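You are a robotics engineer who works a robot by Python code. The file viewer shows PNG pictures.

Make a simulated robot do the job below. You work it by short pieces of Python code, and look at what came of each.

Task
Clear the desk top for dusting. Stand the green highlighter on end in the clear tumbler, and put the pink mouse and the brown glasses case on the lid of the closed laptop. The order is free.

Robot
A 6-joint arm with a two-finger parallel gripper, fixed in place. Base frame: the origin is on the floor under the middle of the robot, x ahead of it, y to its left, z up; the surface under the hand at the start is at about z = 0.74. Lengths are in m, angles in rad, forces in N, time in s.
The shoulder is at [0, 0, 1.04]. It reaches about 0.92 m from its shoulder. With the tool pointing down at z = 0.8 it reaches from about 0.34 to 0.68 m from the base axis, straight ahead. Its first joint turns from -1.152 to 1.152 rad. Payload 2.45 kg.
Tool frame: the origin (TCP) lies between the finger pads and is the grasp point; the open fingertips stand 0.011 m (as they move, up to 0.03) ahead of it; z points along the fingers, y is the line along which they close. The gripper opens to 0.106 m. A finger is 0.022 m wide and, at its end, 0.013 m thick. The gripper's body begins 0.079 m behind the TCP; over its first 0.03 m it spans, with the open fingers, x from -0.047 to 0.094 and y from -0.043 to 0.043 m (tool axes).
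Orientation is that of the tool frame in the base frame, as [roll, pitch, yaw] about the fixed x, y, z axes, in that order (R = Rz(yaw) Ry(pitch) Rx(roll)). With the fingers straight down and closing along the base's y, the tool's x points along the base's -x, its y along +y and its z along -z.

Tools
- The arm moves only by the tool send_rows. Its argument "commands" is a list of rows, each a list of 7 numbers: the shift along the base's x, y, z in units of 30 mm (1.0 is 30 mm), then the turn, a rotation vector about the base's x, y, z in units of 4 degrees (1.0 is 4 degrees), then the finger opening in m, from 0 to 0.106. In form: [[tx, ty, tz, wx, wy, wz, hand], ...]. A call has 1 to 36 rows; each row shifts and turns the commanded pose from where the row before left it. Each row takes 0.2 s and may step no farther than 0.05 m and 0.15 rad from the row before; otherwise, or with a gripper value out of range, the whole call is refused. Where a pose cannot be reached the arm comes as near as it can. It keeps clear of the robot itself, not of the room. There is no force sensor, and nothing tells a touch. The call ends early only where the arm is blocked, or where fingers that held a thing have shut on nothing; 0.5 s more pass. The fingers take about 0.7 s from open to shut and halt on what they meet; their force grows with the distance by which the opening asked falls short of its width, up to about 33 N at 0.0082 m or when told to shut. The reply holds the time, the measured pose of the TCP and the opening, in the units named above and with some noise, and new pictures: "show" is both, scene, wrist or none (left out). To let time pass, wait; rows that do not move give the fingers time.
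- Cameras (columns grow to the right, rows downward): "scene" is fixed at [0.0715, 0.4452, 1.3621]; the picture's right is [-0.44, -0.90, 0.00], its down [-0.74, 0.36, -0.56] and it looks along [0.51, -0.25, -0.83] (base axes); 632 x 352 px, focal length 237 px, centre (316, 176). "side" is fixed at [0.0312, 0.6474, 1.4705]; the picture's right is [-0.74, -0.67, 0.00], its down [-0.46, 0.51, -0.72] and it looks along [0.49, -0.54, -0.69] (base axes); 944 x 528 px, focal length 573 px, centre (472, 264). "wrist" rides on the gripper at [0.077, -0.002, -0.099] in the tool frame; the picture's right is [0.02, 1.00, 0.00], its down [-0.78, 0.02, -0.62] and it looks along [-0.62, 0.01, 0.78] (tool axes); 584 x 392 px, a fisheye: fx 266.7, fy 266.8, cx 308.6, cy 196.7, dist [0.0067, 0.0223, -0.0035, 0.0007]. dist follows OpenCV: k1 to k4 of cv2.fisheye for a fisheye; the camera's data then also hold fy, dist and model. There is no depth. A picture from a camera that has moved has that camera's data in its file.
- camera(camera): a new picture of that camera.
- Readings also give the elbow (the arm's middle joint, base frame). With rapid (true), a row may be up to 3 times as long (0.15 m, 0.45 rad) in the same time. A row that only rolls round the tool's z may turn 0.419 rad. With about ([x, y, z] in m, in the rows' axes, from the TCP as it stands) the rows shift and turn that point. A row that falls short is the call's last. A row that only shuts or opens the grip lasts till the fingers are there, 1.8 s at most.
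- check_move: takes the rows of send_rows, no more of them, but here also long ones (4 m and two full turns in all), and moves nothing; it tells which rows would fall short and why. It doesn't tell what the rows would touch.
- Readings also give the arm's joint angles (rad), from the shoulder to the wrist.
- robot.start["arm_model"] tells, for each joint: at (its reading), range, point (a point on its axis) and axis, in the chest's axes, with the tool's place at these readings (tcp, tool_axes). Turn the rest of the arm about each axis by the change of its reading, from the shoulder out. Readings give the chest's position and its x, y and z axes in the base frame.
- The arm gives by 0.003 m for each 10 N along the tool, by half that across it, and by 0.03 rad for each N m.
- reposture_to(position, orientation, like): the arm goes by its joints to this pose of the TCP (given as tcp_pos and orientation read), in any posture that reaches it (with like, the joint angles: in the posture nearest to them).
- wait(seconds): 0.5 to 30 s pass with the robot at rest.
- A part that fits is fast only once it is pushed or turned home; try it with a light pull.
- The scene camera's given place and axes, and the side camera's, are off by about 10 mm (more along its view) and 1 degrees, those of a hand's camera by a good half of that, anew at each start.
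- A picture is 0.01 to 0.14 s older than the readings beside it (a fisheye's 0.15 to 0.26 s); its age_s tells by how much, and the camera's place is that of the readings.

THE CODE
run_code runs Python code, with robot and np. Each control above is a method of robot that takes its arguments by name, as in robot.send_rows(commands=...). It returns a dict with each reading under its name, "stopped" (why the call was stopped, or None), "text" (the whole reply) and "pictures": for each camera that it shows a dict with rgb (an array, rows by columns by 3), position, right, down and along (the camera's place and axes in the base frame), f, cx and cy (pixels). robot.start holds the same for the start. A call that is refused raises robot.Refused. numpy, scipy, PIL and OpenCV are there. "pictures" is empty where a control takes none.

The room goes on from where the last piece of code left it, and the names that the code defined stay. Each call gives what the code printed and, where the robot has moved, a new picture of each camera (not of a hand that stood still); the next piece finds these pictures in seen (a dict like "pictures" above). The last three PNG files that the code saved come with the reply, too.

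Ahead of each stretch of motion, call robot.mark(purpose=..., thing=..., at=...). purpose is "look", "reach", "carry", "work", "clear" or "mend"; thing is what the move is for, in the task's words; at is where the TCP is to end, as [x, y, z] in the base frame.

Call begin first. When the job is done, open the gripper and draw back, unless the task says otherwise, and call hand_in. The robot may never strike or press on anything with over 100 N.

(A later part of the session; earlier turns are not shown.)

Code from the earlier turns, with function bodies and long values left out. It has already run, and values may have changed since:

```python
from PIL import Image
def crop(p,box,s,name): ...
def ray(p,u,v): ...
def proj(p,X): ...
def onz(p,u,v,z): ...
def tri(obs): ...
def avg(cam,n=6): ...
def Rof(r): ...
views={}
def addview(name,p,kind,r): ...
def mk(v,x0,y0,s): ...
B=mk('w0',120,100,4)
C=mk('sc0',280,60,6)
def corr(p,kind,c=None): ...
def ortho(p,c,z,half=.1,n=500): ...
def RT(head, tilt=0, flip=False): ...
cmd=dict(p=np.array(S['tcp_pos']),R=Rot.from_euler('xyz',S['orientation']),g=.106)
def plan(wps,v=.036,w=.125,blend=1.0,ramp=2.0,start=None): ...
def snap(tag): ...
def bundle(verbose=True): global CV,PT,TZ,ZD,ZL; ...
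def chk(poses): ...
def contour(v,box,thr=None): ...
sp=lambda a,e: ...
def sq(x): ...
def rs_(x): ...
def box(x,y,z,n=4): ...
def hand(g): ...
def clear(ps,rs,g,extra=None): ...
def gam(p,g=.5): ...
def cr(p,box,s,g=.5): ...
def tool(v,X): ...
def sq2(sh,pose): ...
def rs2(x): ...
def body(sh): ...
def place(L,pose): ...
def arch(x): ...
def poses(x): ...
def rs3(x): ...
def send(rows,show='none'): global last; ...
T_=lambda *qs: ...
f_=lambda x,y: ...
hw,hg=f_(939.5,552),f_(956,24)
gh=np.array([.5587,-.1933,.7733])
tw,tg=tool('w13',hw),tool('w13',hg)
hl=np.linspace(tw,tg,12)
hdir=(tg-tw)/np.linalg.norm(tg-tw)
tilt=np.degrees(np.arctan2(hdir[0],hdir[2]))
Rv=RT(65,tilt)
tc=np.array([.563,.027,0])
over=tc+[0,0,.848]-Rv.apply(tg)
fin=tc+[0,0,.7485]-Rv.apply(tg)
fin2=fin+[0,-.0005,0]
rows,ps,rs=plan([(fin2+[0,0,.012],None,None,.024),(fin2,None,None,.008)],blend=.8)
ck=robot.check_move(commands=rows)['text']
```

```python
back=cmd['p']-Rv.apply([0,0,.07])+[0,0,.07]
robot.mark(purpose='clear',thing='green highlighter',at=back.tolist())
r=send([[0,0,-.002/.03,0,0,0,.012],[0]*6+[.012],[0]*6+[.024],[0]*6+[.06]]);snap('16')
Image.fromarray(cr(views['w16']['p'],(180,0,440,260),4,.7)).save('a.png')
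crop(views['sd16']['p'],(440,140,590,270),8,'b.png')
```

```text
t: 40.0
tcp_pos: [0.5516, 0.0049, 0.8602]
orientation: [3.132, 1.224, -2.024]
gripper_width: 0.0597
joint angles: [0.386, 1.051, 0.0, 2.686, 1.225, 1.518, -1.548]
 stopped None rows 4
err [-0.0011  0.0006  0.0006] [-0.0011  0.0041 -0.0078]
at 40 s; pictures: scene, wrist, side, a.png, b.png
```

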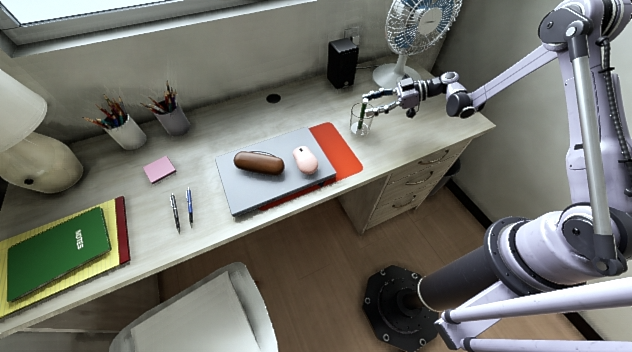

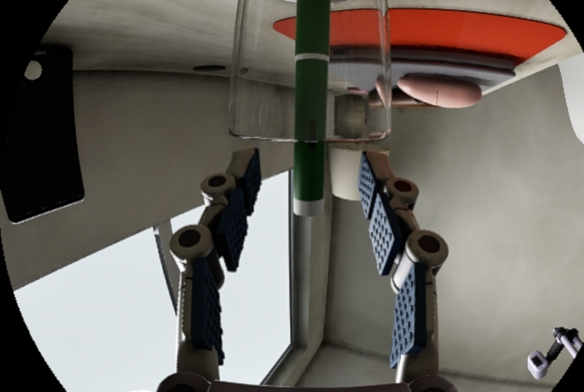

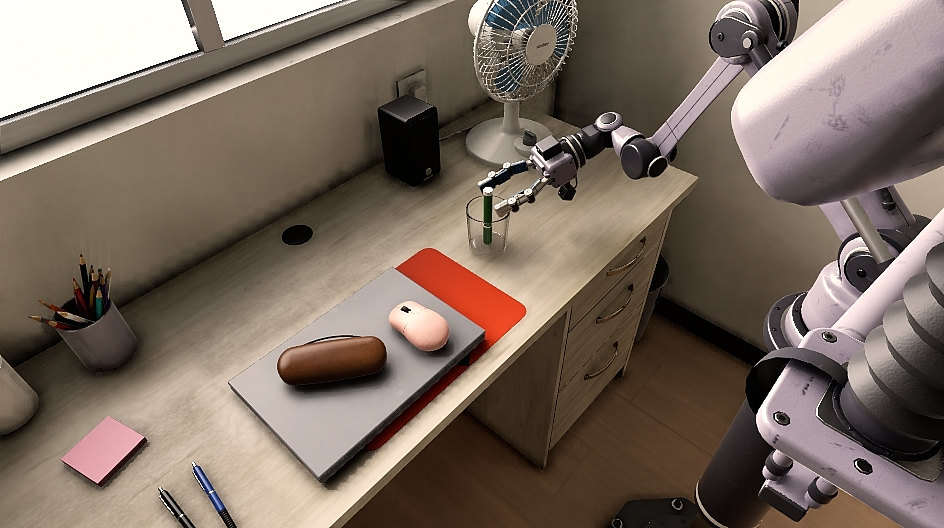

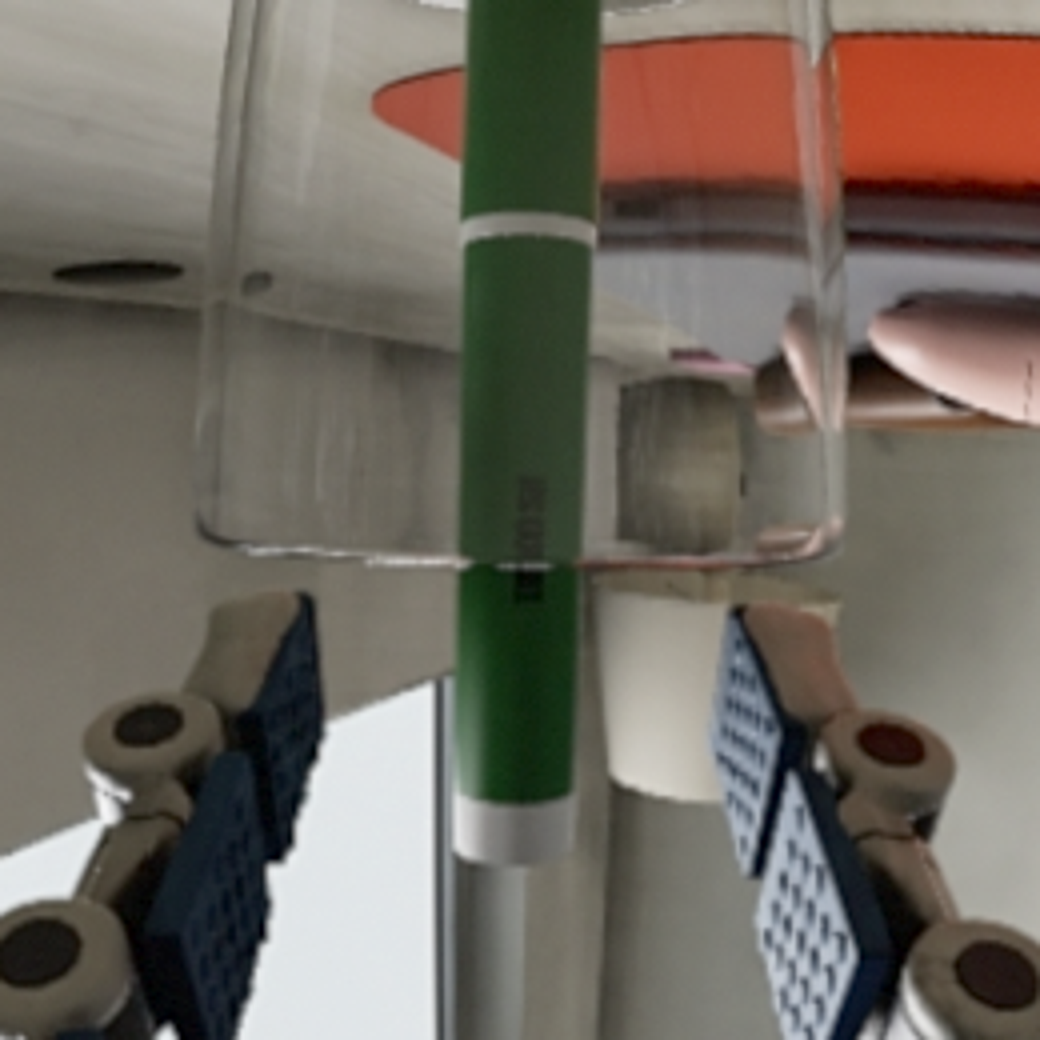

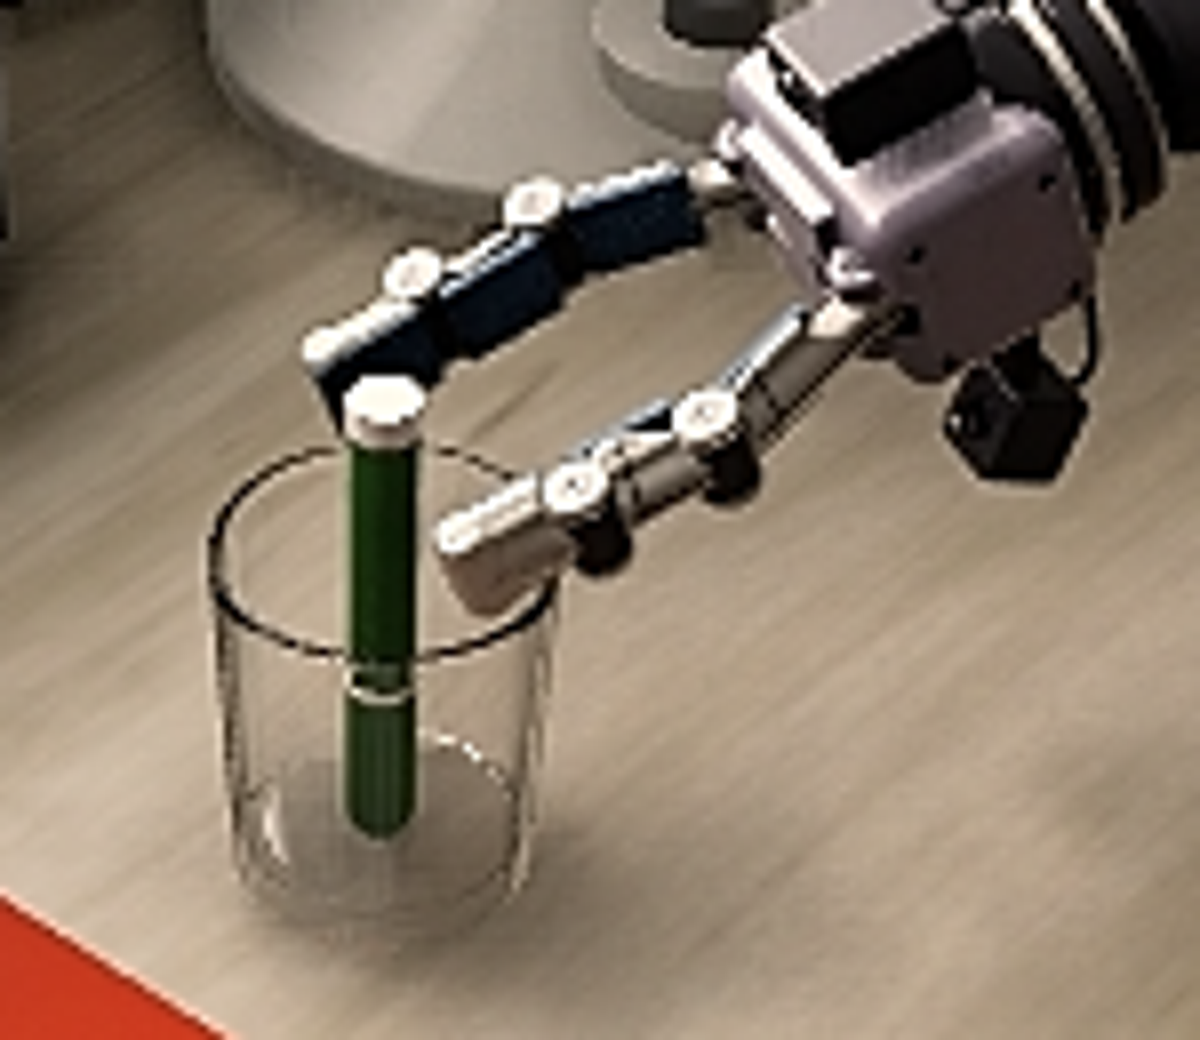

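```python
back=cmd['p']-Rv.apply([0,0,.09])+[0,0,.085]
robot.mark(purpose='clear',thing='green highlighter',at=back.tolist())
rows,ps,rs=plan([(back,None,.106,.03)],blend=.9)
clear(ps,rs,.08)
ck=robot.check_move(commands=rows)['text'];print(ck)
if ck.startswith('every'):
    r=send(rows);snap('17')
    crop(views['sd17']['p'],(210,150,570,500),3,'a.png')
    d=np.abs(views['sd17']['p']['rgb'].astype(int)-views['sd0']['p']['rgb']).max(2)
    Image.fromarray(np.clip(d*3,0,255).astype(np.uint8)).save('b.png')
```

```text
{('fing', 'tumb'): 0.012, ('cam', 'desk'): 0.059}
every row is in reach
t: 42.1
tcp_pos: [0.5166, -0.0711, 0.9756]
orientation: [3.131, 1.223, -2.022]
gripper_width: 0.1044
joint angles: [0.553, 0.744, 0.0, 2.424, 1.22, 1.677, -1.606]
 stopped None rows 8
err [-0.0003  0.0014  0.0007] [-0.0019  0.0049 -0.0049]
at 42 s; pictures: scene, wrist, side, a.png, b.png
```

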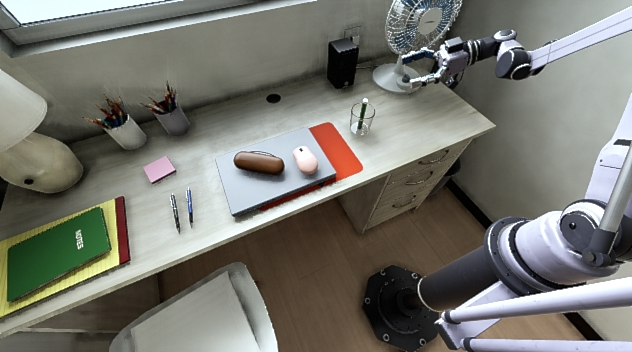

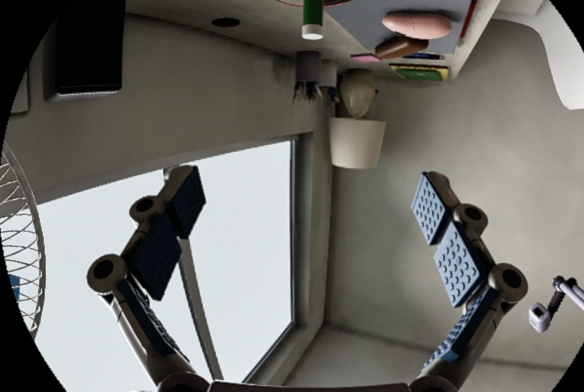

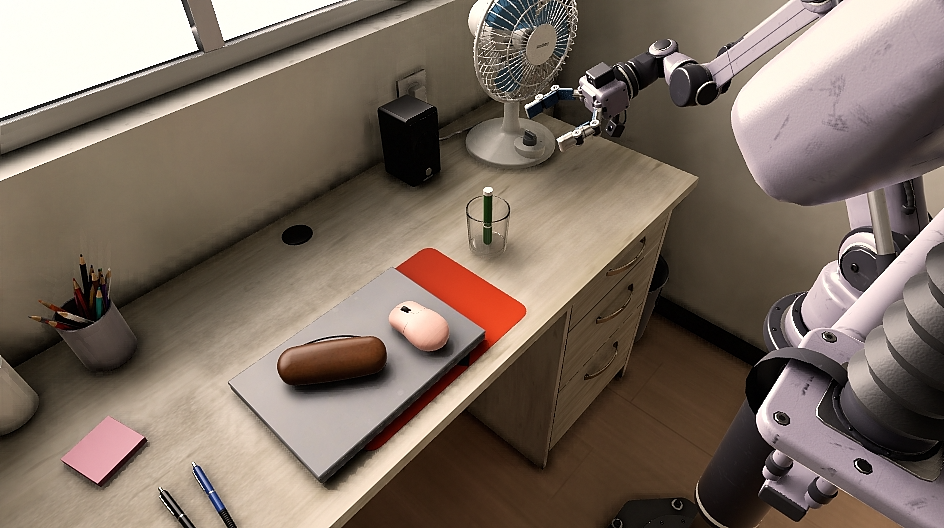

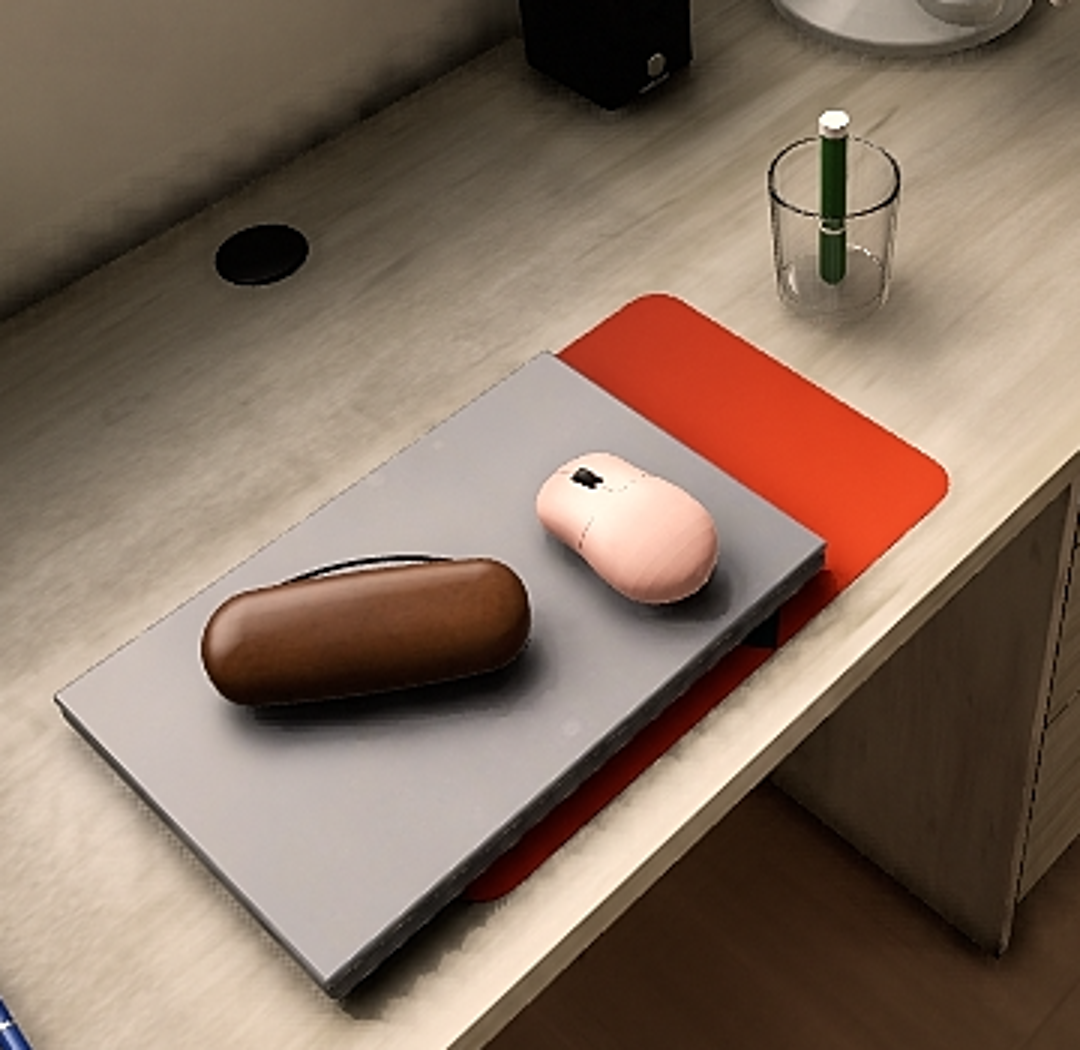

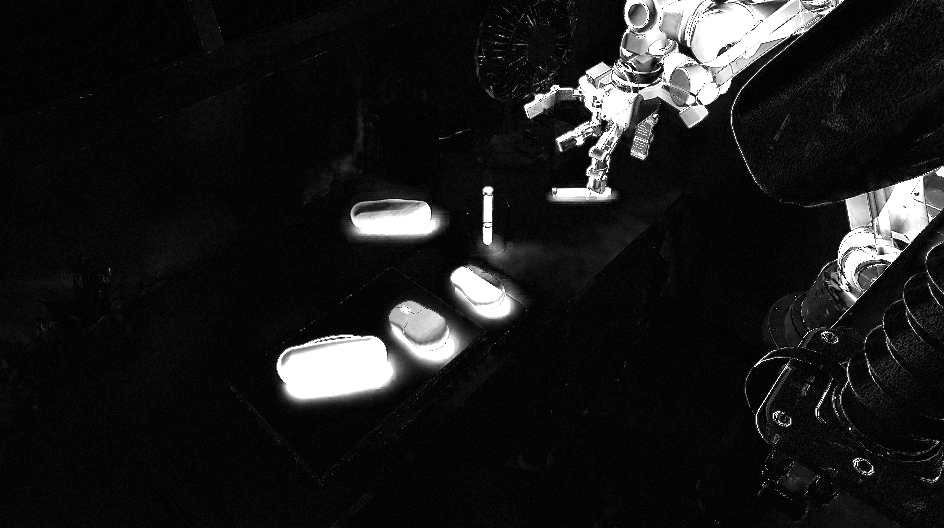

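Request:
hand_in()

```text
Handed in.
```

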